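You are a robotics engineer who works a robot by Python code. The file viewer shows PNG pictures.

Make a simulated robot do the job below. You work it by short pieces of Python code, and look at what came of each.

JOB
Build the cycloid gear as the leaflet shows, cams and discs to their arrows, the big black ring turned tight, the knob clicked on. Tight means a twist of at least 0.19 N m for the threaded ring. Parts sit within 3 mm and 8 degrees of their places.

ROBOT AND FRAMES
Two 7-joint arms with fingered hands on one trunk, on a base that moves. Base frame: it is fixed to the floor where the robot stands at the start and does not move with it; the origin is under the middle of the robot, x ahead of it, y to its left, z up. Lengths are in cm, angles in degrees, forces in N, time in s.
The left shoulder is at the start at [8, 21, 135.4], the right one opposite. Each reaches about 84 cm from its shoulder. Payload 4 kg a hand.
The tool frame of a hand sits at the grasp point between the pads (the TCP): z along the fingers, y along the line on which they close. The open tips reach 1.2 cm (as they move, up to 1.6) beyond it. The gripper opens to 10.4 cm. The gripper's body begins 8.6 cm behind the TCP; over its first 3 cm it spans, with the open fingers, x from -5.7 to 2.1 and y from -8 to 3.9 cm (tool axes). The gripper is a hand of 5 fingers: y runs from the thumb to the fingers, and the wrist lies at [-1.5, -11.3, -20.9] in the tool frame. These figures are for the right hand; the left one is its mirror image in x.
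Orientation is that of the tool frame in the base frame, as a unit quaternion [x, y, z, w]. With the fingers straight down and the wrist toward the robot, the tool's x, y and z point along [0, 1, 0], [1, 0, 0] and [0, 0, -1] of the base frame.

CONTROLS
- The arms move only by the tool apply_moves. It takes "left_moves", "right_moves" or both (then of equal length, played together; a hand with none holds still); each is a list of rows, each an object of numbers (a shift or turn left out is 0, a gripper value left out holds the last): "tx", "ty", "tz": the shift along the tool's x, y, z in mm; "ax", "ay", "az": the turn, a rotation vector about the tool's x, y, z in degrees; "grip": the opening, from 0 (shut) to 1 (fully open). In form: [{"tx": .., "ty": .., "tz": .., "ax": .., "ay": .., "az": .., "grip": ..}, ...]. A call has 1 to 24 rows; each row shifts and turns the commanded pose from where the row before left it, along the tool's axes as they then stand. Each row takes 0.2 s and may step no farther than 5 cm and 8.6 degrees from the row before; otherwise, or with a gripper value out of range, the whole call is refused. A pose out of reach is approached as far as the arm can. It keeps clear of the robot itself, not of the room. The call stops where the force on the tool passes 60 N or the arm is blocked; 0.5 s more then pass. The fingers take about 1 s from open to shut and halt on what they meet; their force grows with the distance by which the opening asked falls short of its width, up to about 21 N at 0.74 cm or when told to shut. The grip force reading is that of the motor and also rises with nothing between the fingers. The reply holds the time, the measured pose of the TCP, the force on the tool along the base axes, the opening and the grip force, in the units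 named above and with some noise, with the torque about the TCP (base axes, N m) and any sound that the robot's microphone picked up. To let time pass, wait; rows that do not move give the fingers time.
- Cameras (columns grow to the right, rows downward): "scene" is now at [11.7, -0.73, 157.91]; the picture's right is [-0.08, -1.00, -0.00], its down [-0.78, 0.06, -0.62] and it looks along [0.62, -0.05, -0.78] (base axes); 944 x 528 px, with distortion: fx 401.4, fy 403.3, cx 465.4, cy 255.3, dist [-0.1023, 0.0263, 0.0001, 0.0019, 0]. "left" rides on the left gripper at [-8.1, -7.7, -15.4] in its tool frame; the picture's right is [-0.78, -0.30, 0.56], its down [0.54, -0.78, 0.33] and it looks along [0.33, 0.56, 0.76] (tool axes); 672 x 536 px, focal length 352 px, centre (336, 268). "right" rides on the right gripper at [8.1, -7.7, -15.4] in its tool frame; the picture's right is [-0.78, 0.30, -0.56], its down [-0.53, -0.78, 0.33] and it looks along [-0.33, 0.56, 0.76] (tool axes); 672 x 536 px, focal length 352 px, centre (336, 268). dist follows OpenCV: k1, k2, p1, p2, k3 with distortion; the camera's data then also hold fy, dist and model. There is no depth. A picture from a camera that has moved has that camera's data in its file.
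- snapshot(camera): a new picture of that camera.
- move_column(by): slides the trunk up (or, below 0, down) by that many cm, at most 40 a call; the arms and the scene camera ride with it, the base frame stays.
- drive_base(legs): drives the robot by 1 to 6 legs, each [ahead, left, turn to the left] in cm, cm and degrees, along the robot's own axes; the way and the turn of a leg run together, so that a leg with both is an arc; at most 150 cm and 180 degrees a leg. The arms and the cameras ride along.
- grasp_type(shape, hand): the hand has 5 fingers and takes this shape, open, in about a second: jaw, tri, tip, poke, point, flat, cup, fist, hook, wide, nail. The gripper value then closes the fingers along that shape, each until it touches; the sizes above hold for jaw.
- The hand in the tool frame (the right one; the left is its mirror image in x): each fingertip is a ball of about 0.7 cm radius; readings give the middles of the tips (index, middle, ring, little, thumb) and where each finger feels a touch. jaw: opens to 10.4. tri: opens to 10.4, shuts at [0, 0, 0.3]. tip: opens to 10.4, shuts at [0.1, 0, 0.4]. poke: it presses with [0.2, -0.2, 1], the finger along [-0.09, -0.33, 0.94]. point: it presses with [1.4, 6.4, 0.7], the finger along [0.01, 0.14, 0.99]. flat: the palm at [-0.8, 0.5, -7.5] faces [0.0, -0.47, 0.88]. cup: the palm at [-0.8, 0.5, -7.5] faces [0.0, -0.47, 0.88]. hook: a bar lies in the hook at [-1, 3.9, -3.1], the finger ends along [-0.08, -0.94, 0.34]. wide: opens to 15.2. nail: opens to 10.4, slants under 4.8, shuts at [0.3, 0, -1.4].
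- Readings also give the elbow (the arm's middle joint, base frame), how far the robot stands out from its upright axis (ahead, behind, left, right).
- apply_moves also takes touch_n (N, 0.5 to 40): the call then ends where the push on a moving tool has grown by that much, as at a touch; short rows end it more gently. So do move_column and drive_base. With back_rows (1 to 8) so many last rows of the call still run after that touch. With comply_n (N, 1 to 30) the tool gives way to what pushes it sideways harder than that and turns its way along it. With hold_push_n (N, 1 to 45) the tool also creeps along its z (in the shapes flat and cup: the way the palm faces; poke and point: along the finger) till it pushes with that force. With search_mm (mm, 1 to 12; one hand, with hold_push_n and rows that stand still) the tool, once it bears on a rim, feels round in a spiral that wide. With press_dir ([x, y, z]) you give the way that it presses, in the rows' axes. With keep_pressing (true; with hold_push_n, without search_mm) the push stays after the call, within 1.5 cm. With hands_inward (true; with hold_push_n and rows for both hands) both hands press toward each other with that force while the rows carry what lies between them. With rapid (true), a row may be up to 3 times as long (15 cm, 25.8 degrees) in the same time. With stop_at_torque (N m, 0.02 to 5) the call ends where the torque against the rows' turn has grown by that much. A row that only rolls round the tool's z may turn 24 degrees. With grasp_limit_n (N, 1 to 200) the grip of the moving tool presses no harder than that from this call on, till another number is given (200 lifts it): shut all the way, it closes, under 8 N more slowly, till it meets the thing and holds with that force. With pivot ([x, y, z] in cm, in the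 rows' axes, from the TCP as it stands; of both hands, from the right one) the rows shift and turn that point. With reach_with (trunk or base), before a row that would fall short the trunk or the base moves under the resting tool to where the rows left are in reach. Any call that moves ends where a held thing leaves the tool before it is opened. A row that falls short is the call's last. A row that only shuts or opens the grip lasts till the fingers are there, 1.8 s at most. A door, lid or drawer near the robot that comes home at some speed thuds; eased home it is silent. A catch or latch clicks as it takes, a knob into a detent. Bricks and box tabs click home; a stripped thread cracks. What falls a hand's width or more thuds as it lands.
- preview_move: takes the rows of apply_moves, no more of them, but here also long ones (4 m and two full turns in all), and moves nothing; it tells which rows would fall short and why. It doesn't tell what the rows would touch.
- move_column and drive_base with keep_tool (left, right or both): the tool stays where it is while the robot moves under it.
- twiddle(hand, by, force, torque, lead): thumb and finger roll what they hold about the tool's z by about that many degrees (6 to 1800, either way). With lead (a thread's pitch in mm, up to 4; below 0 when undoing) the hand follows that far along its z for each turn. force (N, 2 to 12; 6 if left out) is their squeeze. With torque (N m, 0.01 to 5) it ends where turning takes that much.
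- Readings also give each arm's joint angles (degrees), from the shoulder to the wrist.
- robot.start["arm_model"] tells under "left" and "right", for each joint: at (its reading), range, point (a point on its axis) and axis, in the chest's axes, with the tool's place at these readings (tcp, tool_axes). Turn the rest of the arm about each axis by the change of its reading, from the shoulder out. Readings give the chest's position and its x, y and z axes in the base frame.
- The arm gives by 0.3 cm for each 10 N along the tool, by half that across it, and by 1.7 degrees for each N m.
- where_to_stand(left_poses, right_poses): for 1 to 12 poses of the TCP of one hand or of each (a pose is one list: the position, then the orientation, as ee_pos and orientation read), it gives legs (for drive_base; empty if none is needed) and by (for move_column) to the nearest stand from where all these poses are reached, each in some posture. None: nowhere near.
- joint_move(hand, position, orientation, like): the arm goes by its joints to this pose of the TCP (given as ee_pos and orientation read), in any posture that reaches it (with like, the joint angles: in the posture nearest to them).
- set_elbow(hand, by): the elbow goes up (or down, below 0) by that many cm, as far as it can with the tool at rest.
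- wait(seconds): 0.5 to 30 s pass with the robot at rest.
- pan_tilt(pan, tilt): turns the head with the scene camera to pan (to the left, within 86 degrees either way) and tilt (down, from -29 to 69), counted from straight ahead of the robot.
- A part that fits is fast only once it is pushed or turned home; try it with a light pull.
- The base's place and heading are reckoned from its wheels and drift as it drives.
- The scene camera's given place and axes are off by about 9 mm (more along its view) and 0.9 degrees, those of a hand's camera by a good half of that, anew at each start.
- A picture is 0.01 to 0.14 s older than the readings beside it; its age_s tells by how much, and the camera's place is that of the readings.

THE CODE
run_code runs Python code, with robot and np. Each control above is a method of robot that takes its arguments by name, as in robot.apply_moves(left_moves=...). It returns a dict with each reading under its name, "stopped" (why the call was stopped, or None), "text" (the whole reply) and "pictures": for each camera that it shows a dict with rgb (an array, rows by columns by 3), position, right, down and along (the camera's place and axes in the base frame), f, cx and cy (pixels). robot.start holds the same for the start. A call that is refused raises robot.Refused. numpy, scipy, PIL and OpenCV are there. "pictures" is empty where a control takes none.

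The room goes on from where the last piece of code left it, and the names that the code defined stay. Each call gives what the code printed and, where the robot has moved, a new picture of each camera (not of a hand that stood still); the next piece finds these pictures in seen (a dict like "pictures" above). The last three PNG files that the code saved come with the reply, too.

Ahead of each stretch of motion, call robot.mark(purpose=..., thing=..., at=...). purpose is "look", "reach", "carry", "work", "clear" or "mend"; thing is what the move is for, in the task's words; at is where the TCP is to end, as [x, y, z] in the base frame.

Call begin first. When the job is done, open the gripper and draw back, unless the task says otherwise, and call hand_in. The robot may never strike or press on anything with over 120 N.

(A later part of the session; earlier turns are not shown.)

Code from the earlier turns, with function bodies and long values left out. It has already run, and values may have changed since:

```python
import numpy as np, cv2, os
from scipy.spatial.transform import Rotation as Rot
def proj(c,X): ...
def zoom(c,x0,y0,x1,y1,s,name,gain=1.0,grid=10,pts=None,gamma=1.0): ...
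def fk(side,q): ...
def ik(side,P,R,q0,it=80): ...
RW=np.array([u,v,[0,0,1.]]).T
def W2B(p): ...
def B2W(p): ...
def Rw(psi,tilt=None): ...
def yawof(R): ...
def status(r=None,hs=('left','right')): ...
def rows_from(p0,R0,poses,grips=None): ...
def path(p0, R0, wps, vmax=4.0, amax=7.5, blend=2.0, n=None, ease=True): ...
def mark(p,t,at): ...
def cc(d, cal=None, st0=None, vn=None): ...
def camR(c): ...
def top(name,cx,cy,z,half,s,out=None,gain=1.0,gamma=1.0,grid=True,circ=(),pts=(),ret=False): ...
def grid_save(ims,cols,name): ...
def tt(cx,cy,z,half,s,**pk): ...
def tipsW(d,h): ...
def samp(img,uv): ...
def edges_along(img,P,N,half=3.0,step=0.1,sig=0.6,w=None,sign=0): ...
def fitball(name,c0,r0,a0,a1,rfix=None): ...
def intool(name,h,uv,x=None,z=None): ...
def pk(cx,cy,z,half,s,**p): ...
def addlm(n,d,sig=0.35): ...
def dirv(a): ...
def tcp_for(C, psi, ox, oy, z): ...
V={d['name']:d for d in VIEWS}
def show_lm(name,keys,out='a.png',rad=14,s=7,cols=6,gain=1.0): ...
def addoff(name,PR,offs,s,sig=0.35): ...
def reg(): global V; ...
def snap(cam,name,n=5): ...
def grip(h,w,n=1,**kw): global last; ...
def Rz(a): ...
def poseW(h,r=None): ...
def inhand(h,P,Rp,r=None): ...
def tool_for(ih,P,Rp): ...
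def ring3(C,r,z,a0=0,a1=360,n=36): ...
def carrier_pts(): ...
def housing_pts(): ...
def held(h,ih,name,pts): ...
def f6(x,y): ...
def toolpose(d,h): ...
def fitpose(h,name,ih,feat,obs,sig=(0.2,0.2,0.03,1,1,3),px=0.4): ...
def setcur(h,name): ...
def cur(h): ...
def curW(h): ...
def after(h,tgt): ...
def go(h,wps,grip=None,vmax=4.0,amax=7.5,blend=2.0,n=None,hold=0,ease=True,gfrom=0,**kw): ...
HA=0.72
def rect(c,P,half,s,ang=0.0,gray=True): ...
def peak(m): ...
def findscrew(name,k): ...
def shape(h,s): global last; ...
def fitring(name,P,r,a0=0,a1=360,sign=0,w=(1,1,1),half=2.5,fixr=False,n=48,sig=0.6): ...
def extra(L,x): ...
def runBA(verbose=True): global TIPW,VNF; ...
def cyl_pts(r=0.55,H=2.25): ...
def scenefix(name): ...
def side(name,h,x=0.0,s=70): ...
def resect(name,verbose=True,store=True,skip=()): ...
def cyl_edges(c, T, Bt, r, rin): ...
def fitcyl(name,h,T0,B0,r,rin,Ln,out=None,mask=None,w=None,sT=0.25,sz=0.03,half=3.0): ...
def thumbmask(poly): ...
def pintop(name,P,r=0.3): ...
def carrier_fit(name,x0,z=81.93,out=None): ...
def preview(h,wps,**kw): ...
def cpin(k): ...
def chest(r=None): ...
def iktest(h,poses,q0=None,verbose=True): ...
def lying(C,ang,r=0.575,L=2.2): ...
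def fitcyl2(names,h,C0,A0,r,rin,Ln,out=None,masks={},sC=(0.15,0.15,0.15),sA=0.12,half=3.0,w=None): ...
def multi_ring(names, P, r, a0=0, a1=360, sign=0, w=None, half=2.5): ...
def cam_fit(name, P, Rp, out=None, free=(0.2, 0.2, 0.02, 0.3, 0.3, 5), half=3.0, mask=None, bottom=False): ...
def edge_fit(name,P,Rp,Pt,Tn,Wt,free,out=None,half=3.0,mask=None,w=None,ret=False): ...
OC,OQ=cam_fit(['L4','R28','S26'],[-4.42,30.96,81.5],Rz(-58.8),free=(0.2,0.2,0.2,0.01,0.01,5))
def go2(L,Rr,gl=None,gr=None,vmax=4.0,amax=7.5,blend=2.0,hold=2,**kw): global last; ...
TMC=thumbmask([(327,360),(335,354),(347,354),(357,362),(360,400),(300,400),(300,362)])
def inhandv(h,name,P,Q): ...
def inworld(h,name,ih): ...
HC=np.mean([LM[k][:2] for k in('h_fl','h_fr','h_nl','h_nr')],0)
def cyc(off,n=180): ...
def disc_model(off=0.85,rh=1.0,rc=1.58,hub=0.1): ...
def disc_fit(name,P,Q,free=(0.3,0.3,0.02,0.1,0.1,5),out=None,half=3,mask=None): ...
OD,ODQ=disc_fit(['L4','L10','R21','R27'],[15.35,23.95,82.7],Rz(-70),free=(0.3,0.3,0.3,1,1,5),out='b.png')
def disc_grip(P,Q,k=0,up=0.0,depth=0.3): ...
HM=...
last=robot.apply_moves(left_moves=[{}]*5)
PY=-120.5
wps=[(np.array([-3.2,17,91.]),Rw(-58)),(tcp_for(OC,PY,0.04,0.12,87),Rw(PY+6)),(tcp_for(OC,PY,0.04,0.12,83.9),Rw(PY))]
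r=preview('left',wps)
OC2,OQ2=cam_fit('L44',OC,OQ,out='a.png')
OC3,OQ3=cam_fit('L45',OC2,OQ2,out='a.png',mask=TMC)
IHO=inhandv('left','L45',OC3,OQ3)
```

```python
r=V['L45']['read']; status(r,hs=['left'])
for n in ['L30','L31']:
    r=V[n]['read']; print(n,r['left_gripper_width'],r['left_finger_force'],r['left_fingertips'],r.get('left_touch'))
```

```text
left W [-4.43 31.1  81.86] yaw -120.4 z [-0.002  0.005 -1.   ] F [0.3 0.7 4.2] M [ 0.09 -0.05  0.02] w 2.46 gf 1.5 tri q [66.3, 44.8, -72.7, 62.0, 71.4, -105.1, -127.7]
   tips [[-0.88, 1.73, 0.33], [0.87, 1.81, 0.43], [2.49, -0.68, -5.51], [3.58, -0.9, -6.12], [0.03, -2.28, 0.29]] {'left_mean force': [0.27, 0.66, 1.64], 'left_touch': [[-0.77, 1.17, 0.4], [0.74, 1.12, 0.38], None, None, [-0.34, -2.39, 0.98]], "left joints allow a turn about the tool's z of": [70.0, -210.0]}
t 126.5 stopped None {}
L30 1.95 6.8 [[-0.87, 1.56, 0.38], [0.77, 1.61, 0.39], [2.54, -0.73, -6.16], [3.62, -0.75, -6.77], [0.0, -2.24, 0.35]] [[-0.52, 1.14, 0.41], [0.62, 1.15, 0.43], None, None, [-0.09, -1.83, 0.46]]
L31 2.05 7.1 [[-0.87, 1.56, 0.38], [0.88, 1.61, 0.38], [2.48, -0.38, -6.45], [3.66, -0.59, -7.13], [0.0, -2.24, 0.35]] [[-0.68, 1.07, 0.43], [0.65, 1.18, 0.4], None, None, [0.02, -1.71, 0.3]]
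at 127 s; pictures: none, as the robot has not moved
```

```python
grip('left',0,n=2,grasp_limit_n=7); status(hs=['left'])
snap('left','L46'); resect('L46')
OC3,OQ3=cam_fit('L46',OC3,OQ3,out='a.png',mask=TMC)
IHO=inhandv('left','L46',OC3,OQ3); print(IHO[0],toolpose('L46','left')[0])
TC=np.r_[HC[:2]+0.35*dirv(90.7)[:2],0]
if last['left_finger_force']>5.5:
    setcur('left','L46')
    p0,R0=curW('left')
    pT,RT=tool_for(IHO,TC+[0,0,87.52+1.0+0.7],Rz(90.72))
    mark('carry','orange cam',tool_for(IHO,TC+[0,0,86.0],Rz(90.72))[0])
    wps=[(p0+[0,-0.3,4.5],Rw(PY+4)),(np.array([-3.4,16,90.]),Rw(PY+75)),(pT+[0,1.5,0.8],RT@Rot.from_rotvec([0,0,np.radians(6)]).as_matrix()),(pT,RT)]
    r=preview('left',wps)
    if 'every row is in reach' in r['text']:
        go('left',wps,hold=3); status(hs=['left'])
        snap('left','L47'); resect('L47')
        P,Q=inworld('left','L47',IHO); print(P)
        P,Q=cam_fit('L47',P,Q,out='b.png',free=(0.2,0.2,0.1,3,3,5),mask=TMC)
```

```text
left W [-4.44 31.05 81.81] yaw -120.4 z [-0.003  0.003 -1.   ] F [1.4 0.  2.3] M [0.03 0.01 0.04] w 2.54 gf 7.1 tri q [66.2, 44.8, -72.6, 61.9, 71.5, -105.1, -127.8]
   tips [[-0.86, 1.65, 0.38], [0.87, 1.81, 0.43], [2.49, -0.62, -6.15], [3.55, -0.74, -6.64], [-0.01, -2.06, 0.34]] {'left_mean force': [0.06, 0.38, 2.01], 'left_touch': [[-0.68, 1.35, 0.29], [0.82, 1.29, 0.56], None, None, [-0.09, -1.57, 0.36]], "left joints allow a turn about the tool's z of": [70.0, -210.0]}
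t 127.4 stopped None {}
resect L46 ['h_nl', 'lb_nr'] [ 0.007 -0.013 -0.002 -0.101 -0.039 -0.025] res [-0.  -0.1 -0.1 -0. ]
['L46'] P [-4.398 31.028 81.514] ang -58.58 axis [ 0. -0.  1.]
[ 0.04  -0.031  0.275] [-4.447 31.021 81.789]
every row is in reach
left fingertips at the last pose, as now bent (base frame): [[80.5, -1.3, 89.1], [79.3, 0.1, 89.1], [76.4, -0.6, 95.6], [75.5, 0.1, 96.2], [77.2, -3.3, 89.2]]
left W [-2.08  1.86 89.46] yaw 28.6 z [-0.001 -0.004 -1.   ] F [-0.6  1.6  0.2] M [-0.04  0.01  0.01] w 2.59 gf 7.1 tri q [74.2, -62.3, -69.6, 106.9, -72.2, -46.3, 25.7]
   tips [[-0.86, 1.71, 0.29], [0.9, 1.81, 0.31], [2.6, -0.35, -6.56], [3.75, -0.6, -7.11], [0.05, -2.06, 0.17]] {'left_mean force': [0.14, 0.19, 0.05], 'left_touch': [[-0.64, 1.28, 0.29], [0.7, 1.33, 0.27], None, None, [0.05, -1.43, 0.2]], "left joints allow a turn about the tool's z of": [0.0, -90.0]}
t 133.4 stopped None {}
resect L47 ['h_fr', 'h_nl', 'lb_nr'] [-0.007  0.013 -0.003  0.122  0.071 -0.014] res [ 0.   0.   0.1  0.1  0.  -0.1]
[-2.237  1.938 89.204]
['L47'] P [-2.267  1.973 89.216] ang 90.79 axis [0.023 0.006 1.   ]
at 133 s; pictures: scene, left, a.png, b.png
```

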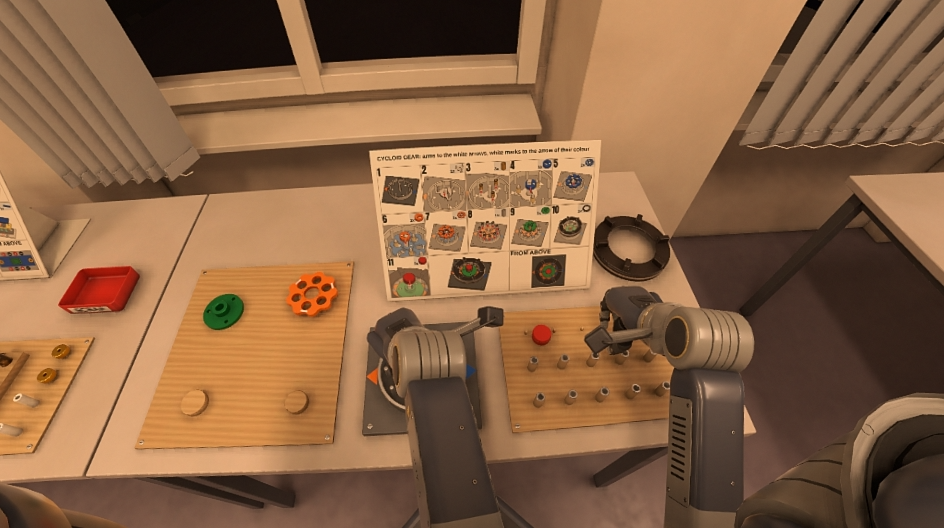

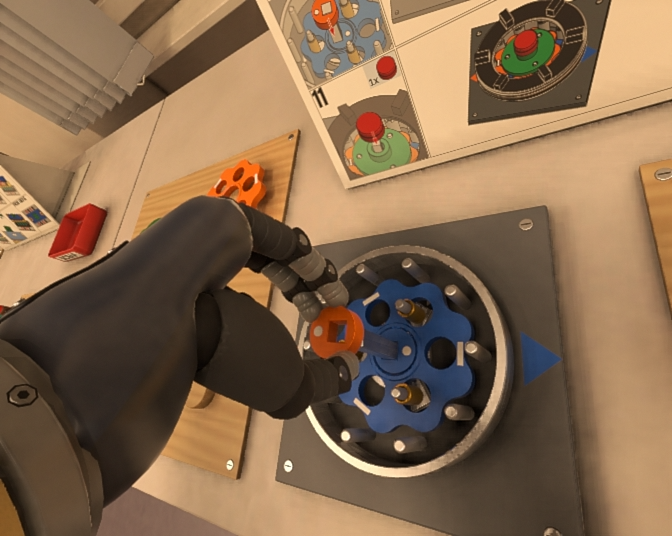

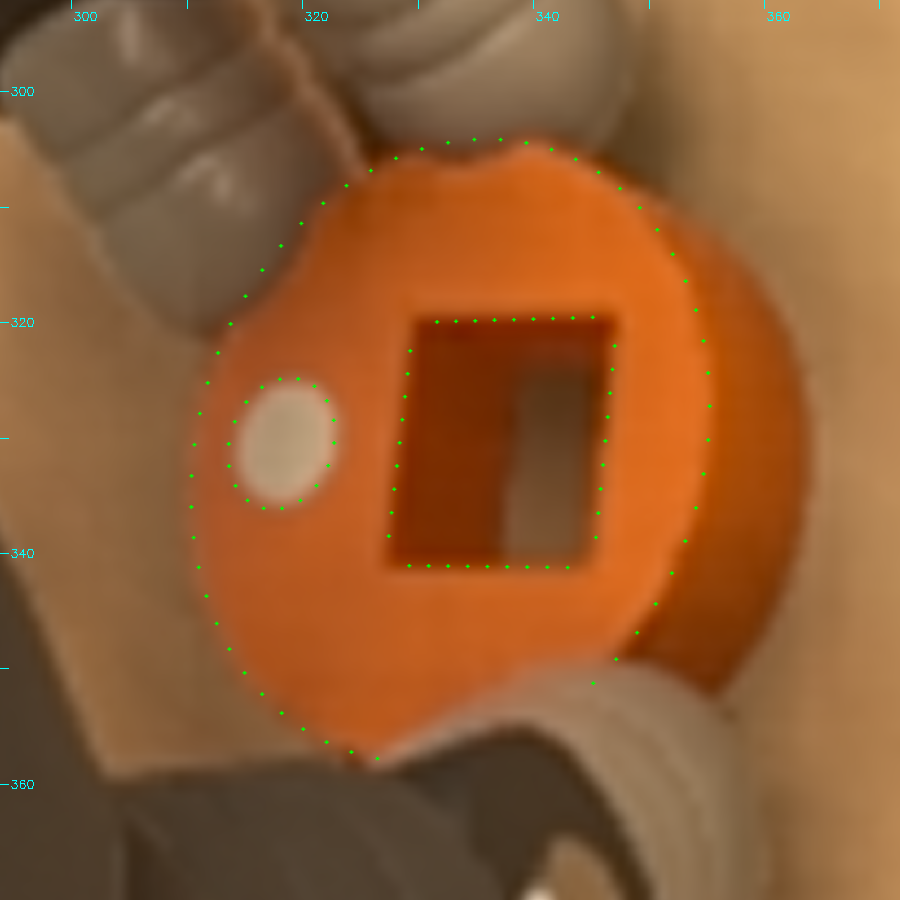

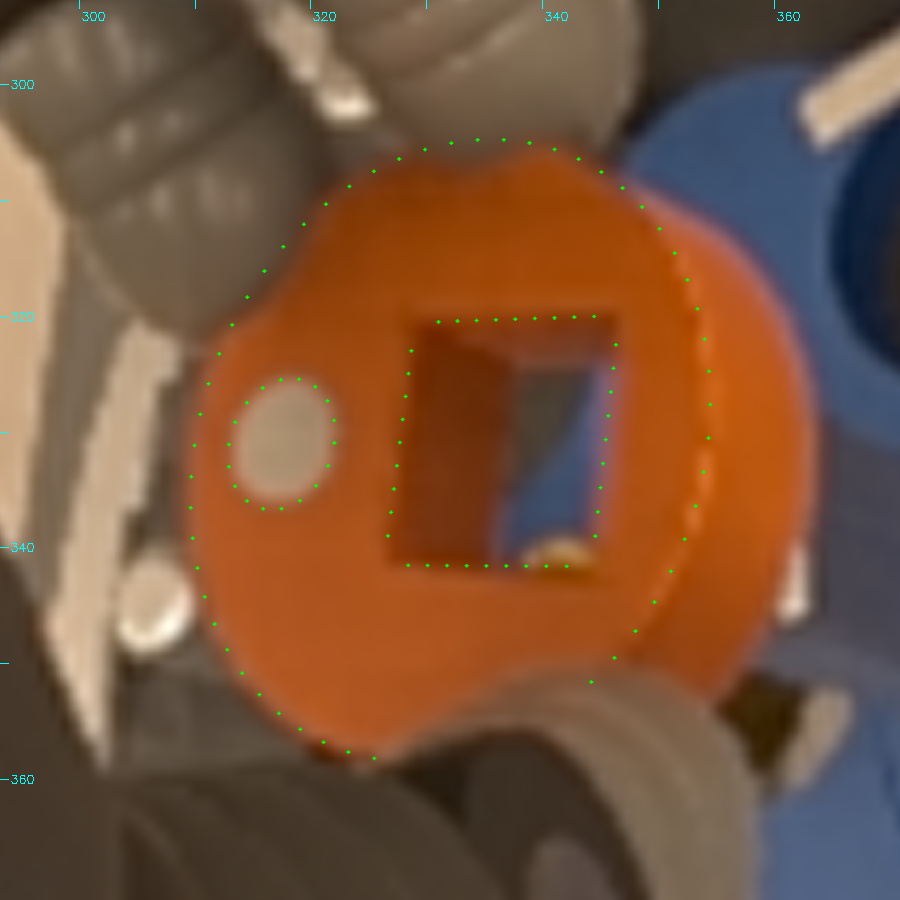

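```python
IHO=inhandv('left','L47',P,Q)
setcur('left','L47')
p0,R0=curW('left')
d=np.r_[TC[:2]-P[:2],87.52+1.0+0.15-P[2]]; print(d)
go('left',[(p0+d,RW@R0)],n=2,hold=2); status(hs=['left'])
snap('left','L48'); resect('L48')
P,Q=inworld('left','L48',IHO); print(P)
P,Q=cam_fit('L48',P,Q,out='b.png',free=(0.2,0.2,0.1,3,3,5),mask=TMC); print(P[:2]-TC[:2])
sq=np.array([np.r_[HC[:2],87.52]+Rz(HA+90*k)@[0.525,s,0] for k in range(4) for s in np.linspace(-0.525,0.525,8)])
zoom(V['L48'],290,290,400,400,8,'a.png',gamma=0.7,pts=proj(cc('L48'),sq));
```

```text
[-0.034 -0.156 -0.546]
left W [-2.34  1.81 88.94] yaw 28.6 z [-0.001 -0.004 -1.   ] F [0.7 0.1 0.5] M [-0.01  0.03  0.02] w 2.44 gf 7.4 tri q [73.9, -61.9, -69.1, 106.2, -72.3, -45.9, 26.6]
   tips [[-0.79, 1.69, 0.45], [0.88, 1.69, 0.3], [2.6, -0.35, -6.56], [3.75, -0.6, -7.11], [-0.01, -2.16, 0.33]] {'left_mean force': [0.13, 0.1, 0.1], 'left_touch': [[-0.62, 1.25, 0.4], [0.77, 1.2, 0.29], None, None, [0.0, -1.55, 0.27]], "left joints allow a turn about the tool's z of": [0.0, -90.0]}
t 134.6 stopped None {}
resect L48 ['h_fr', 'h_nl', 'rb_fl', 'lb_nr'] [ 0.032  0.002  0.042 -0.059 -0.09   0.04 ] res [-0.1  0.1 -0.2 -0.2  0.2  0.1 -0.  -0.3]
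[-2.326  1.797 88.728]
['L48'] P [-2.376  1.756 88.733] ang 90.59 axis [0.026 0.006 1.   ]
[-0.076 -0.061]
at 135 s; pictures: scene, left, b.png, a.png
```

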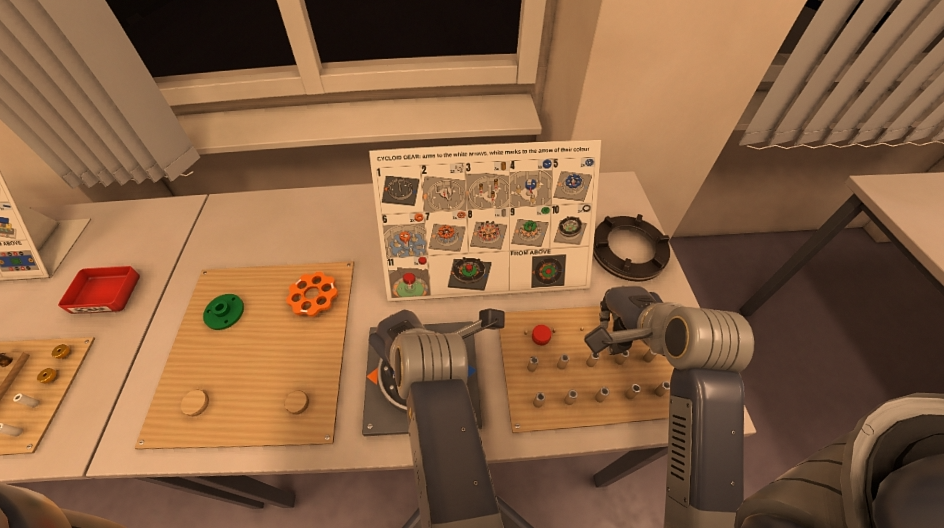

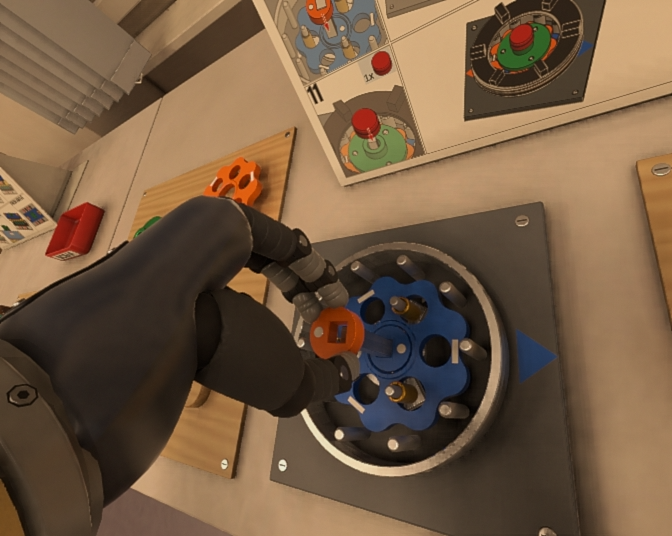

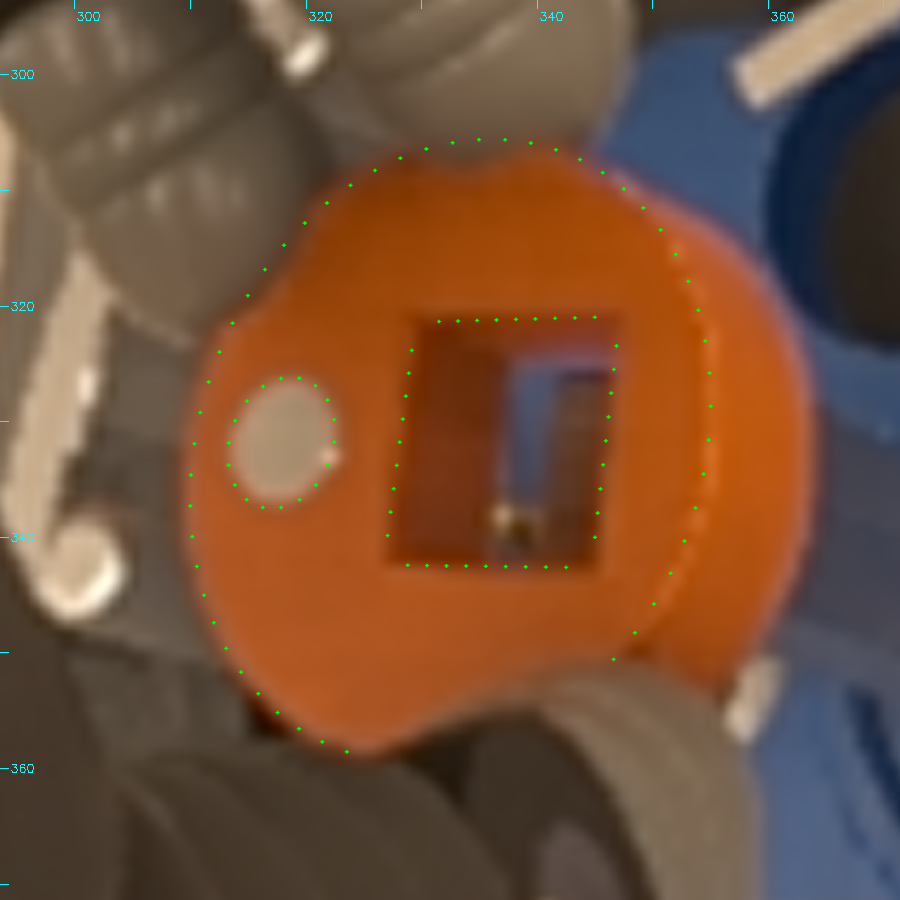

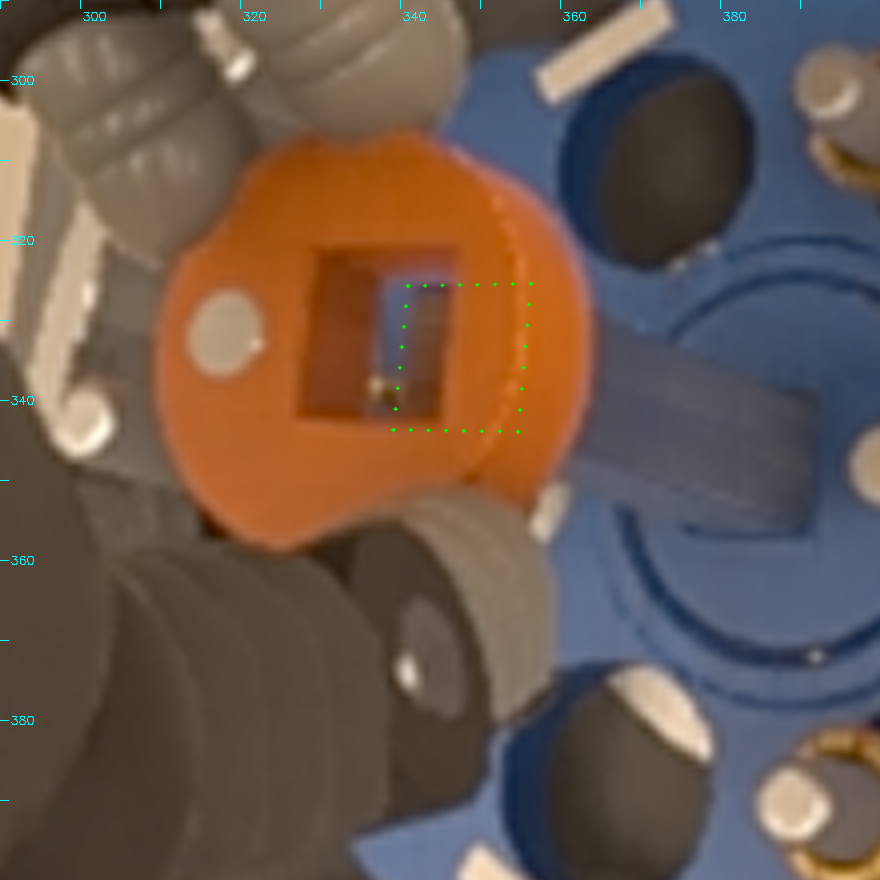

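```python
p0,R0=curW('left')
d=np.r_[0.06,0.05,0]
go('left',[(p0+d+[0,0,-0.1],RW@R0)],n=1,ease=False)
pe=p0+d; pe[2]=86.1
go('left',[(pe,RW@R0)],n=7,touch_n=3.5); status(hs=['left'])
snap('left','L49'); resect('L49')
P,Q=inworld('left','L49',IHO); print(P)
P,Q=cam_fit('L49',P,Q,out='b.png',free=(0.2,0.2,0.2,3,3,5),mask=TMC); print(P[:2]-TC[:2])
```

```text
left W [-2.21  1.84 86.28] yaw 28.6 z [ 0.002 -0.004 -1.   ] F [0.4 0.4 0.1] M [-0.02  0.01 -0.02] w 2.39 gf 6.9 tri q [73.1, -57.8, -67.1, 102.6, -70.3, -44.4, 29.9]
   tips [[-0.79, 1.69, 0.45], [0.88, 1.69, 0.3], [2.6, -0.35, -6.56], [3.75, -0.6, -7.11], [-0.01, -2.16, 0.33]] {'left_touch': [[-0.59, 1.17, 0.35], [0.82, 1.28, 0.32], None, None, [-0.01, -1.63, 0.37]], "left joints allow a turn about the tool's z of": [0.0, -90.0]}
t 136.8 stopped None {}
resect L49 ['h_fr', 'h_nl', 'lb_nr'] [ 0.004  0.012  0.002  0.092 -0.022 -0.058] res [ 0.1 -0.  -0.1  0.1  0.1 -0.1]
[-2.31   1.841 85.928]
['L49'] P [-2.337  1.827 85.89 ] ang 89.30 axis [ 0.03  -0.024  0.999]
[-0.037  0.01 ]
at 137 s; pictures: scene, left, b.png
```

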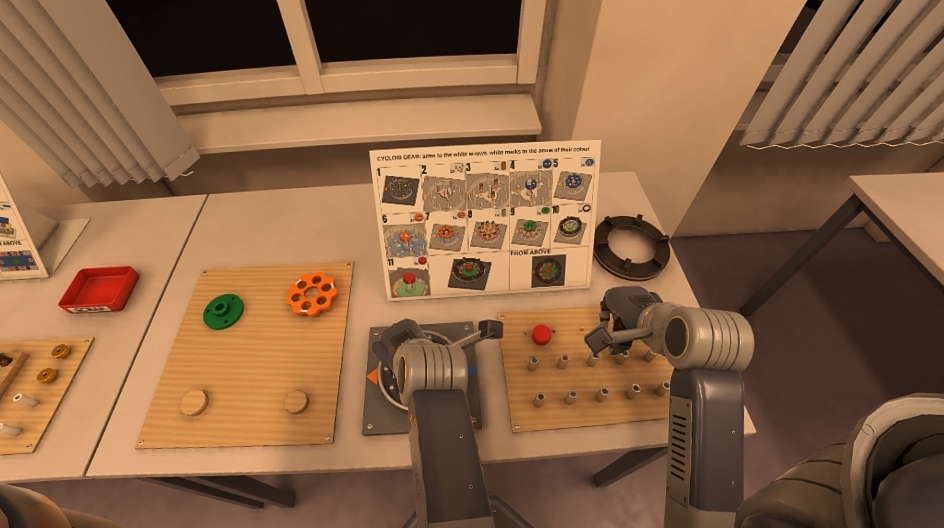

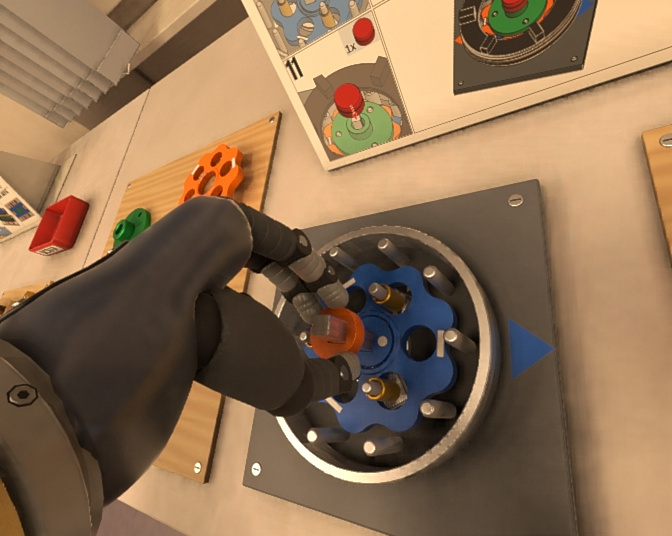

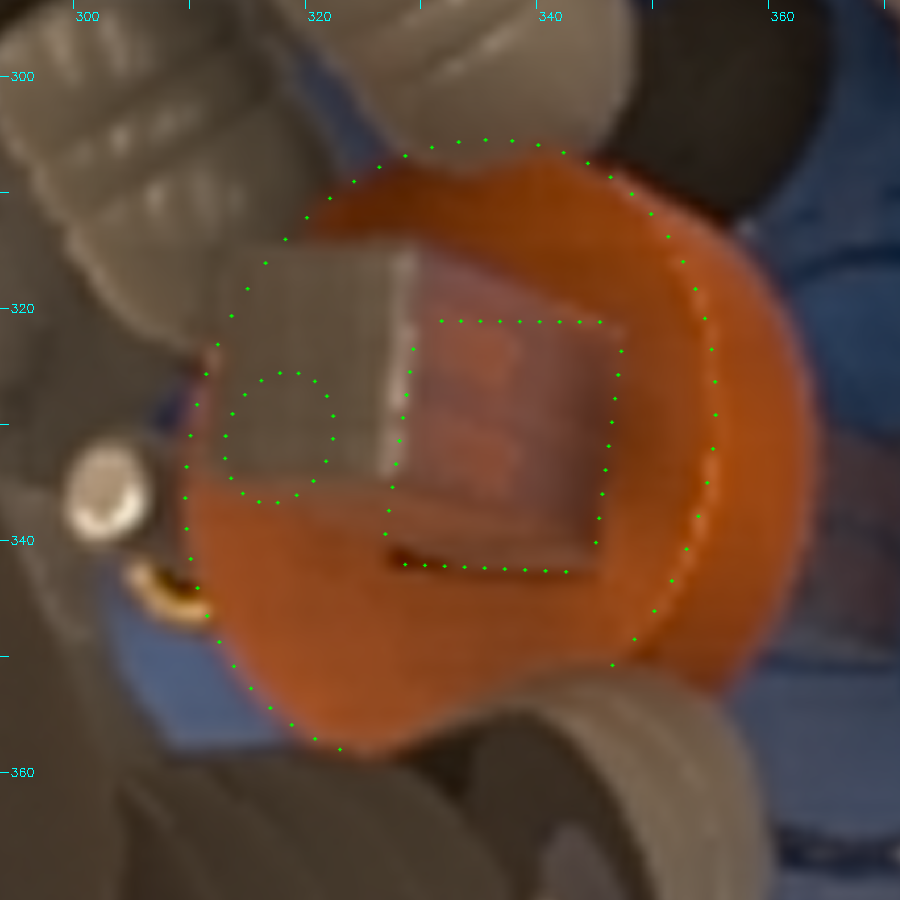

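```python
cands=[]
for n in V:
    c=cc(n); d=(OD-c['position'])@c['along']
    if d>3:
        uv=proj(c,OD)[0]; H,Wd=c['rgb'].shape[:2]
        if 0<uv[0]<Wd and 0<uv[1]<H:
            v=(OD-c['position']); cands.append((n,round(c['f']/d,1),round(np.degrees(np.arcsin(-v[2]/np.linalg.norm(v)))),round(np.degrees(np.arctan2(v[1],v[0])))))
print(cands)
ims=[top(n,15.4,24.1,81.73,7,45,None,gamma=0.7) for n in ['S43','L1','L2','L3','L29','L44']]
grid_save(ims,3,'a.png')
```

```text
[('S0', np.float64(3.7), 43, 1), ('L0', np.float64(5.7), 42, 11), ('S1', np.float64(4.6), 55, 33), ('L1', np.float64(7.9), 58, 72), ('L2', np.float64(7.8), 49, 23), ('S2', np.float64(4.6), 55, 33), ('L3', np.float64(9.1), 42, 23), ('S3', np.float64(5.0), 52, 33), ('L4', np.float64(11.3), 33, 30), ('S4', np.float64(5.0), 51, 33), ('L5', np.float64(12.7), 27, 29), ('L6', np.float64(8.1), 27, 60), ('S6', np.float64(5.0), 52, 33), ('L7', np.float64(8.2), 26, 59), ('L8', np.float64(9.0), 20, 59), ('L9', np.float64(7.9), 28, 60), ('L10', np.float64(11.4), 51, 8), ('S10', np.float64(5.0), 52, 33), ('S12', np.float64(5.0), 52, 33), ('R19', np.float64(11.2), 32, 27), ('R20', np.float64(11.7), 30, 27), ('R21', np.float64(10.2), 37, 26), ('S23', np.float64(5.0), 52, 33), ('R26', np.float64(8.8), 29, 58), ('S26', np.float64(5.0), 52, 33), ('R27', np.float64(9.0), 28, 57), ('S27', np.float64(5.0), 52, 33), ('R28', np.float64(8.3), 33, 57), ('L29', np.float64(12.7), 36, 26), ('S29', np.float64(5.0), 52, 33), ('L30', np.float64(13.5), 33, 26), ('S34', np.float64(5.0), 52, 33), ('L39', np.float64(9.0), 32, 46), ('L40', np.float64(9.8), 29, 46), ('L41', np.float64(10.4), 27, 46), ('L42', np.float64(10.7), 26, 46), ('L43', np.float64(9.0), 35, 44), ('S43', np.float64(5.0), 51, 33), ('L44', np.float64(14.0), 30, -38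), ('L45', np.float64(15.1), 27, -39), ('L46', np.float64(15.2), 27, -39), ('L47', np.float64(8.2), 30, 58), ('L48', np.float64(8.3), 29, 58), ('L49', np.float64(8.7), 26, 58)]
at 137 s; pictures: a.png
```

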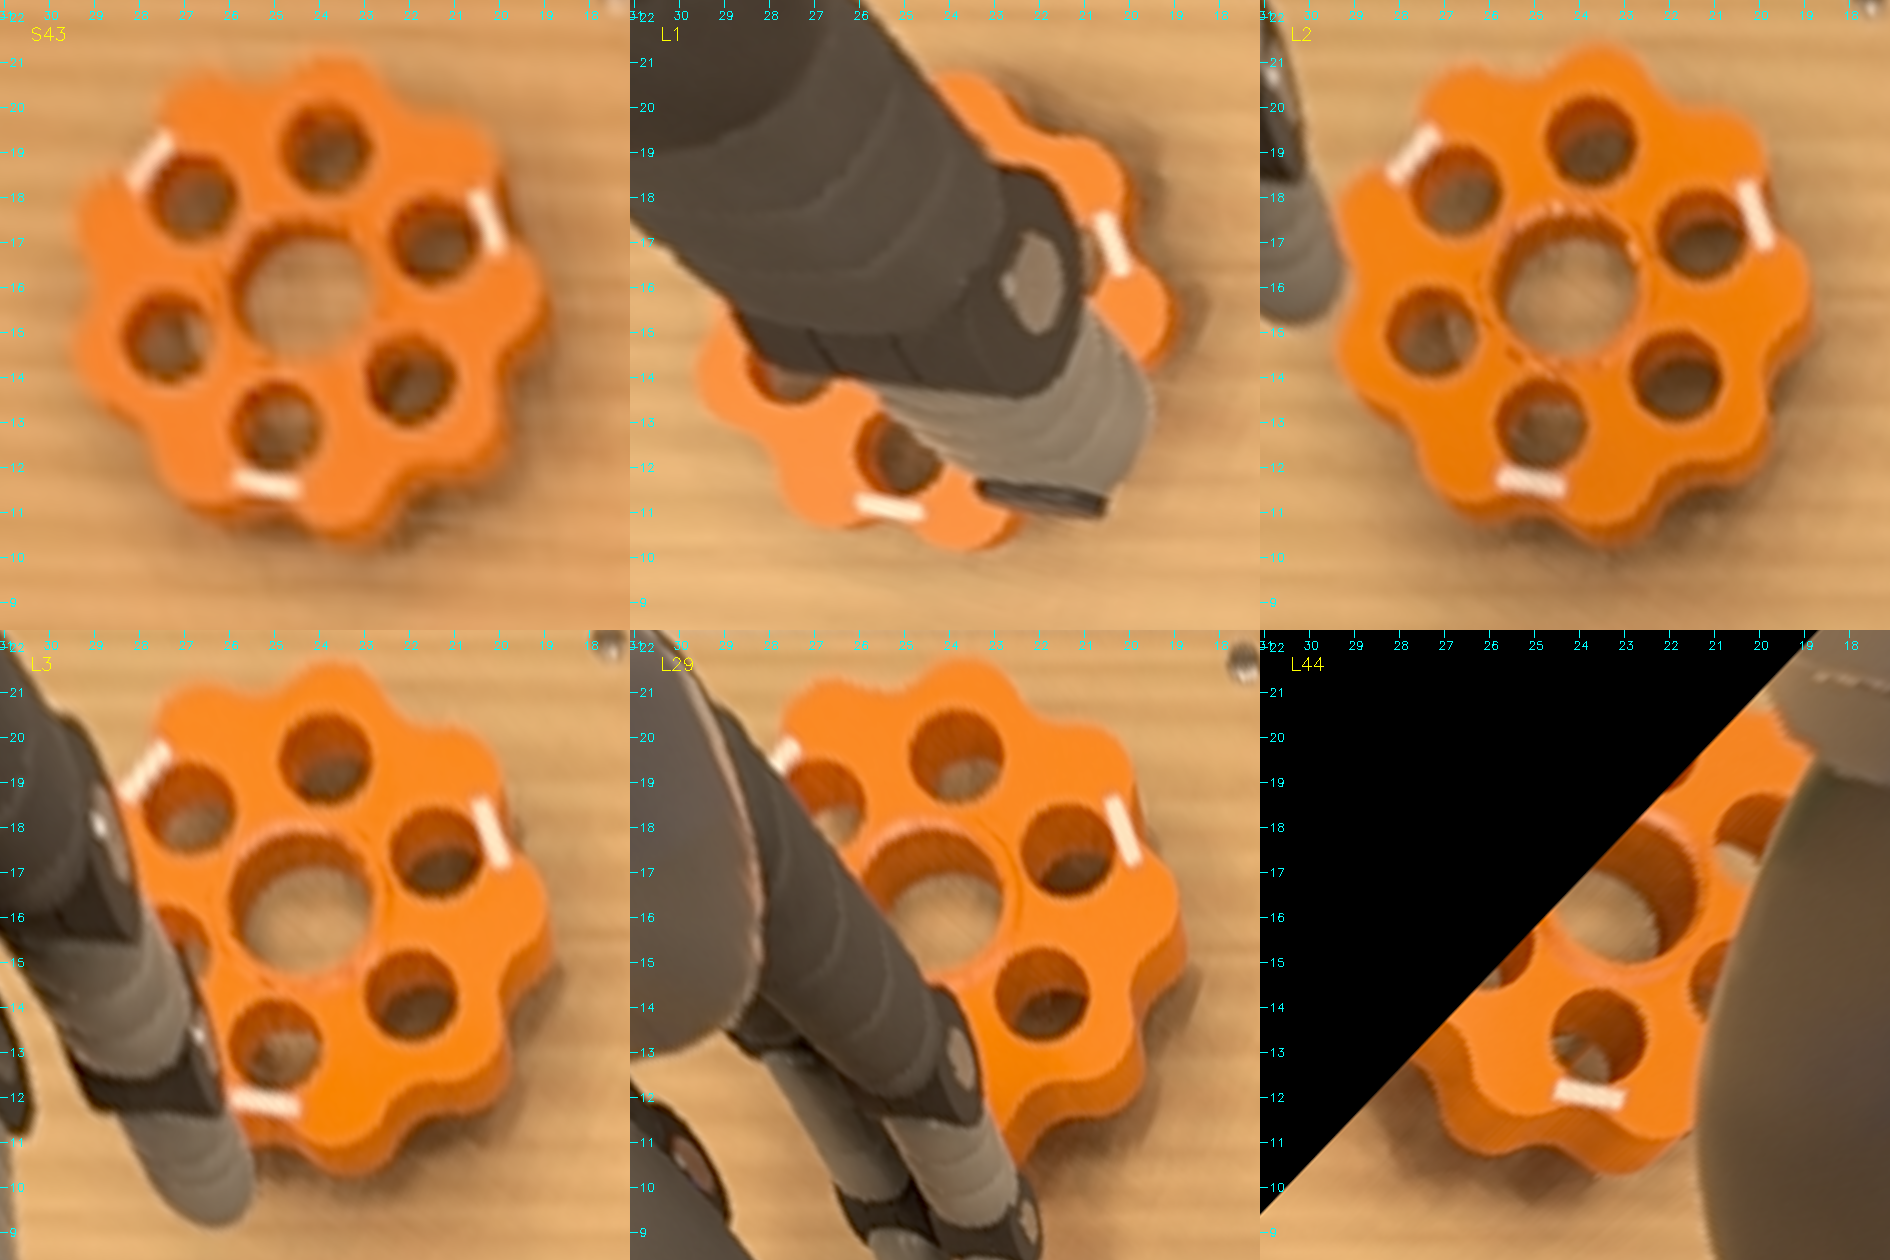

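```python
p0,R0=curW('left')
mark('clear','orange cam',p0+[0,0,4.5])
grip('left',3.2,n=1)
go('left',[(p0+[0,0,3.2],RW@R0),(p0+[0.5,2.0,5.0],Rw(22))],hold=1,vmax=3); status(hs=['left'])
snap('left','L50'); resect('L50')
P,Q=cam_fit('L50',TC+[0,0,83.97],Rz(90.7),out='b.png',free=(0.2,0.2,0.2,3,3,5)); print(P[:2]-TC[:2])
```

```text
left W [-1.72  3.95 91.2 ] yaw 22.0 z [-0.003 -0.    -1.   ] F [-0.8 -0.2 -1.1] M [-0.02  0.04  0.01] w 3.22 gf 0.0 tri q [72.4, -51.8, -75.1, 112.4, -58.0, -56.7, 14.3]
   tips [[-0.92, 2.32, 0.37], [0.8, 2.27, 0.26], [2.56, -0.68, -5.49], [3.59, -0.74, -6.13], [-0.01, -2.34, 0.29]] {"left joints allow a turn about the tool's z of": [80.0, -90.0]}
t 139.4 stopped None {}
resect L50 ['h_fr', 'h_nl', 'lb_nr'] [-0.016 -0.001 -0.033  0.035  0.018 -0.024] res [-0.2 -0.2  0.3  0.1  0.   0.2]
['L50'] P [-2.32   1.749 84.046] ang 90.18 axis [-0.013 -0.02   1.   ]
[-0.019 -0.069]
at 139 s; pictures: scene, left, b.png
```

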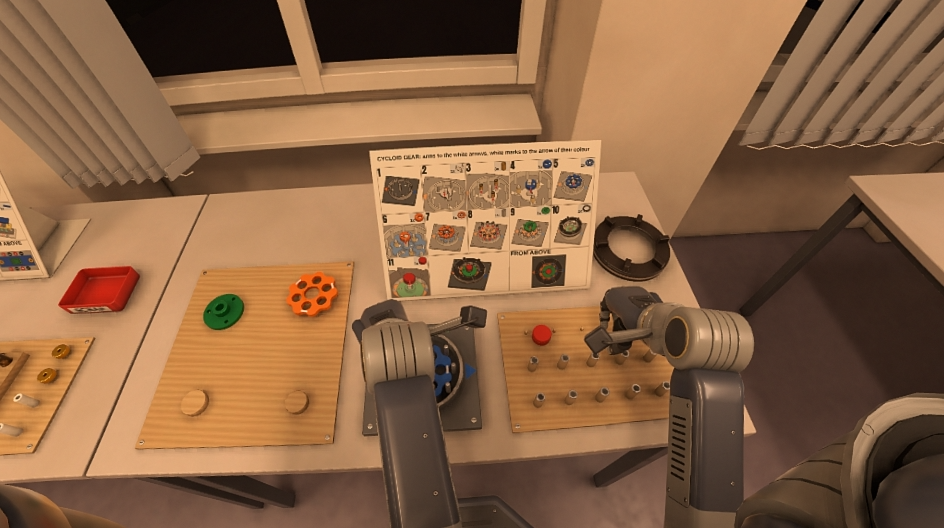

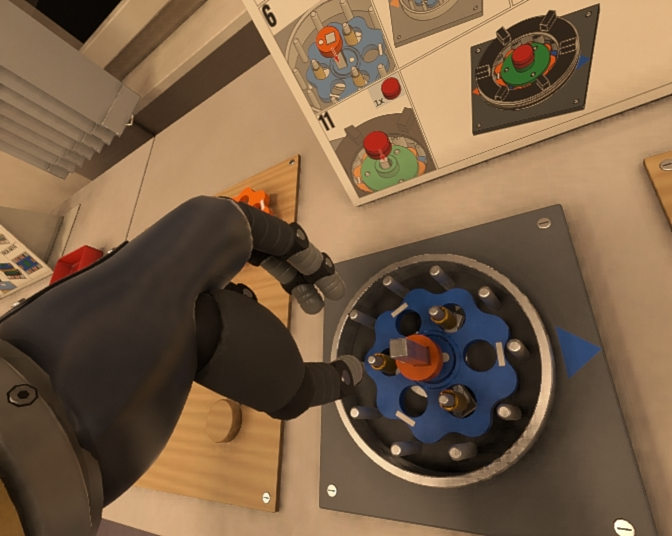

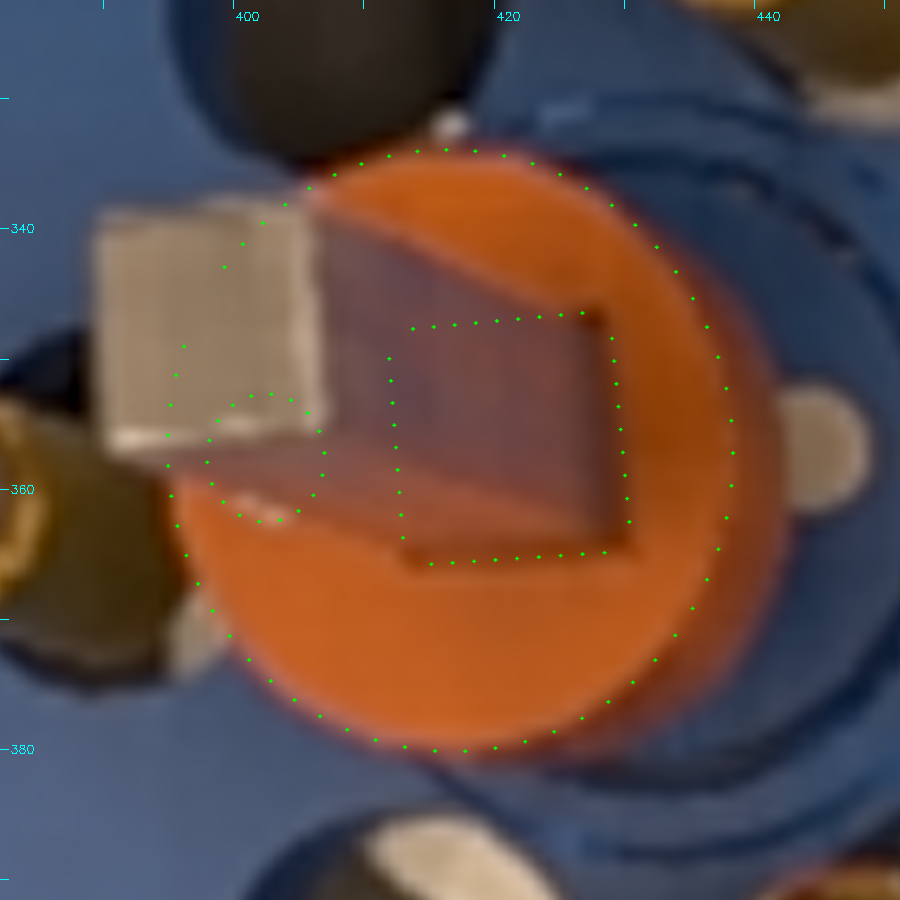

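```python
OCF=P.copy()
setcur('left','L50')
pg,Rg=disc_grip(OD,ODQ@Rz(-60)); print(pg,yawof(Rg))
mark('reach','orange disc',pg)
wps=[(np.array([8,16,90.5]),Rw(-15)),(pg+[-0.5,-0.5,4.5],Rw(-37)),(pg+[0,0,2.0],Rg)]
r=preview('left',wps)
if 'every row is in reach' in r['text']:
    shape('left','tip')
    go('left',wps,grip=3.45,hold=3); status(hs=['left'])
    snap('left','L51'); resect('L51')
    OD2,ODQ2=disc_fit('L51',OD,ODQ,out='a.png',mask=HM)
```

```text
[16.486 25.241 82.602] -40.06055324479592
left hand would fall short: row 5, 6, 7, 8, 9, 10 (row 5: joint 1 at its end (1 is at the shoulder); short by 2.4 cm and 6.0 degrees; another posture of the arm reaches the last pose; with reach_with the robot looks for a place from which the rows are in reach)
left fingertips at the last pose, as now bent (base frame): [[91.5, 24.1, 84.3], [92.2, 25.7, 84.4], [90.1, 28.4, 90.2], [90.4, 29.5, 90.9], [87.5, 26.8, 84.4]]
at 139 s; pictures: scene
```

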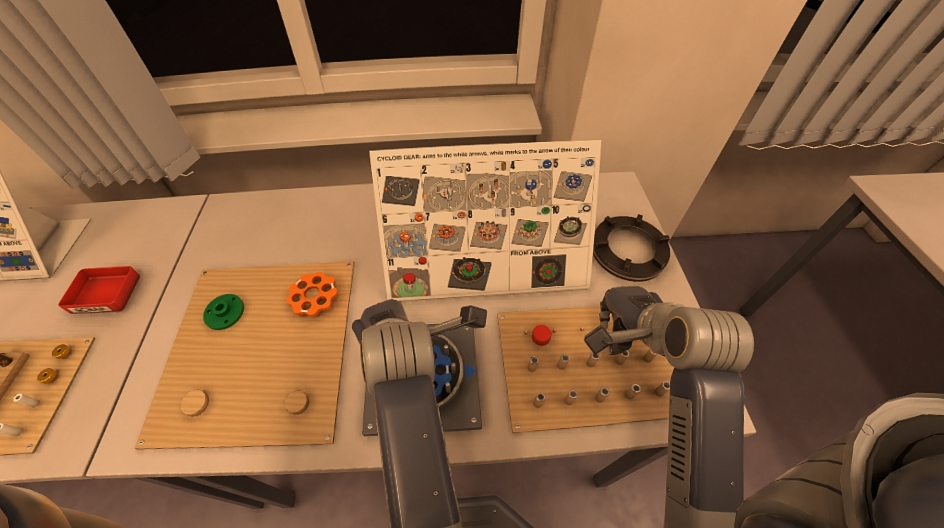

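```python
def jpath(h,q0,q1,n=9):
    cp,cR=chest(); out=[]
    for s in np.linspace(0,1,n):
        p,R,pts=fk(h,np.array(q0)*(1-s)+np.array(q1)*s); Rw_=RW.T@cR@R
        print(B2W(cp+cR@p).round(1),'z',Rw_[:,2].round(2),'yaw %.0f'%np.degrees(np.arctan2(Rw_[1,1],Rw_[0,1])),'elbow',B2W(cp+cR@pts[3]).round(0))
def ikW(h,pW,R,q0):
    cp,cR=chest(); q,e,pts=ik(h,cR.T@(W2B(pW)-cp),cR.T@R,q0,80); return q,e
q0=last['left_joint angles']; print(q0)
for seed in ([18,-3,-4,103,10,-64,-16],[40,-10,-40,85,10,-60,-20],[50,-20,-60,85,0,-60,-20],[60,-30,-70,85,-10,-60,-10]):
    q1,e=ikW('left',pg+[-0.5,-0.5,7],Rw(-37),seed); print(seed,q1.round(0),e); jpath('left',q0,q1,6)
```

```text
[72.4, -51.8, -75.1, 112.4, -58.0, -56.7, 14.3]
[18, -3, -4, 103, 10, -64, -16] [ 28.  36. -14.  68.  38. -80. -53.] 1.0658141036401503e-14
[-2.   3.9 91.2] z [ 0. -0. -1.] yaw 22 elbow [-42.  -6. 109.]
[-6.1  7.3 80.5] z [-0.21  0.12 -0.97] yaw 7 elbow [-43.   1. 103.]
[-7.  14.9 74.4] z [-0.33  0.22 -0.92] yaw -4 elbow [-40.   9.  99.]
[-3.  22.3 73.8] z [-0.34  0.23 -0.91] yaw -13 elbow [-35.  17.  97.]
[ 5.4 26.1 78.8] z [-0.24  0.16 -0.96] yaw -24 elbow [-28.  22.  98.]
[16.  24.7 89.6] z [ 0.  0. -1.] yaw -37 elbow [-20.  25. 102.]
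[40, -10, -40, 85, 10, -60, -20] [ 43.  41. -41.  68.  51. -73. -45.] 1.0048591735576161e-14
[-2.   3.9 91.2] z [ 0. -0. -1.] yaw 22 elbow [-42.  -6. 109.]
[-3.2  5.1 82.3] z [-0.12  0.06 -0.99] yaw 6 elbow [-42.   2. 103.]
[-2.8 10.3 76.3] z [-0.21  0.12 -0.97] yaw -7 elbow [-39.  10.  99.]
[ 0.6 17.1 75.1] z [-0.23  0.14 -0.96] yaw -17 elbow [-35.  18.  97.]
[ 7.4 22.5 79.4] z [-0.17  0.1  -0.98] yaw -27 elbow [-28.  25.  99.]
[16.  24.7 89.6] z [ 0.  0. -1.] yaw -37 elbow [-21.  30. 104.]
[50, -20, -60, 85, 0, -60, -20] [ 49.  45. -53.  68.  58. -68. -42.] 7.944109290391274e-15
[-2.   3.9 91.2] z [ 0. -0. -1.] yaw 22 elbow [-42.  -6. 109.]
[-1.8  4.2 83.2] z [-0.08  0.04 -1.  ] yaw 5 elbow [-41.   2. 103.]
[-0.8  8.5 77.5] z [-0.15  0.08 -0.99] yaw -9 elbow [-39.  11.  98.]
[ 2.4 14.9 76. ] z [-0.17  0.1  -0.98] yaw -19 elbow [-34.  20.  98.]
[ 8.3 21.1 79.9] z [-0.13  0.07 -0.99] yaw -28 elbow [-28.  27. 100.]
[16.  24.7 89.6] z [ 0.  0. -1.] yaw -37 elbow [-22.  33. 105.]
[60, -30, -70, 85, -10, -60, -10] [ 52.  48. -61.  68.  63. -65. -40.] 1.2809491335957507e-14
[-2.   3.9 91.2] z [ 0. -0. -1.] yaw 22 elbow [-42.  -6. 109.]
[-0.9  3.7 83.8] z [-0.05  0.02 -1.  ] yaw 5 elbow [-41.   2. 102.]
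[ 0.4  7.4 78.3] z [-0.11  0.05 -0.99] yaw -10 elbow [-38.  11.  98.]
[ 3.4 13.6 76.6] z [-0.14  0.07 -0.99] yaw -21 elbow [-34.  21.  98.]
[ 8.8 20.2 80.2] z [-0.11  0.06 -0.99] yaw -30 elbow [-28.  29. 101.]
[16.  24.7 89.6] z [ 0.  0. -1.] yaw -37 elbow [-22.  35. 107.]
at 139 s; pictures: none, as the robot has not moved
```

```python
def pv(h,wps,**kw):
    p0,R0=cur(h); poses=path(p0,R0,[(W2B(p),R) for p,R in wps],**kw)
    r=robot.preview_move(**{h+'_moves':rows_from(p0,R0,poses[:24])}); return r['text'].split('\n')[0][:230],len(poses)
end=[(pg+[-0.5,-0.5,4.5],Rw(-37)),(pg+[0,0,2.0],Rg)]
for w in ([(np.array([0,18,90.5]),Rw(15))],[(np.array([0,18,90.5]),Rw(-20))],[(np.array([9,12,90.5]),Rw(15))],[(np.array([8,10,90.5]),Rw(-25))],[(np.array([2,8,90.5]),Rw(-30))],[(np.array([10,20,89.5]),Rw(10))]):
    print(w[0][0],yawof(w[0][1]),pv('left',w+end))
```

```text
[ 0.  18.  90.5] 15.000000000000005 ('every row is in reach', 13)
[ 0.  18.  90.5] -19.999999999999996 ('every row is in reach', 12)
[ 9.  12.  90.5] 15.000000000000005 ('left hand would fall short: row 5, 6, 7, 8, 9, 10, 11, 12 (row 5: joint 1 at its end (1 is at the shoulder); short by 2.2 cm and 5.0 degrees; another posture of the arm reaches the last pose; with reach_with the robot looks for a ', 13)
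[ 8.  10.  90.5] -25.0 ('left hand would fall short: row 6, 7, 8, 9, 10, 11, 12, 13 (row 6: joint 1 at its end (1 is at the shoulder); short by 0.4 cm and 1.0 degrees; another posture of the arm reaches the last pose; with reach_with the robot looks for a', 13)
[ 2.   8.  90.5] -29.999999999999996 ('every row is in reach', 15)
[10.  20.  89.5] 9.999999999999998 ('left hand would fall short: row 5, 6, 7, 8, 9, 10, 11, 12, 13 (row 5: joint 1 at its end (1 is at the shoulder); short by 2.5 cm and 1.0 degrees; another posture of the arm reaches the last pose; with reach_with the robot looks fo', 14)
at 139 s; pictures: scene
```

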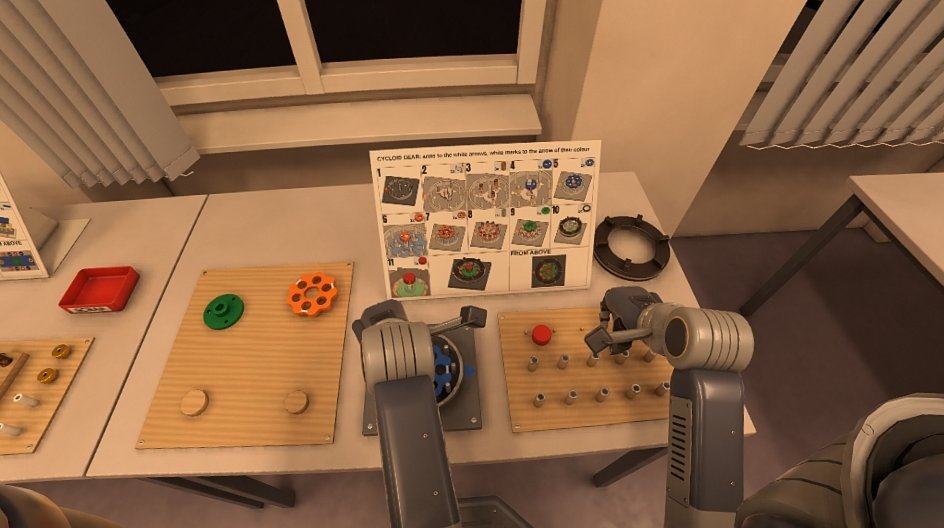

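```python
wps=[(np.array([1,17,90.5]),Rw(-20))]+end
t,n=pv('left',wps); print(t)
if 'every row is in reach' not in t: wps=[(np.array([0,18,90.5]),Rw(-20))]+end
mark('reach','orange disc',pg)
shape('left','tip')
go('left',wps,grip=3.45,hold=3); status(hs=['left'])
snap('left','L51'); resect('L51')
OD2,ODQ2=disc_fit('L51',OD,ODQ,out='a.png',mask=HM)
```

```text
every row is in reach
left W [16.16 25.59 84.61] yaw -39.7 z [-0.003 -0.005 -1.   ] F [-0.2  0.5  0.2] M [0.   0.01 0.01] w 3.56 gf 0.2 tip q [50.4, 45.6, -61.5, 59.7, 66.7, -60.4, -50.0]
   tips [[-0.09, 2.43, 0.43], [0.87, -0.41, -4.66], [2.56, -0.68, -5.49], [3.54, -0.81, -6.07], [0.03, -2.48, 0.29]] {'left_mean force': [-0.21, 0.32, -0.06], "left joints allow a turn about the tool's z of": [50.0, -170.0]}
t 144.5 stopped None {}
resect L51 ['h_fl', 'lb_fr'] [-0.002 -0.002 -0.005 -0.021 -0.02   0.07 ] res [-0.1 -0.   0.3  0.1]
['L51'] P [15.379 23.977 82.527] ang -70.03 axis [0.005 0.001 1.   ]
at 145 s; pictures: scene, left, a.png
```

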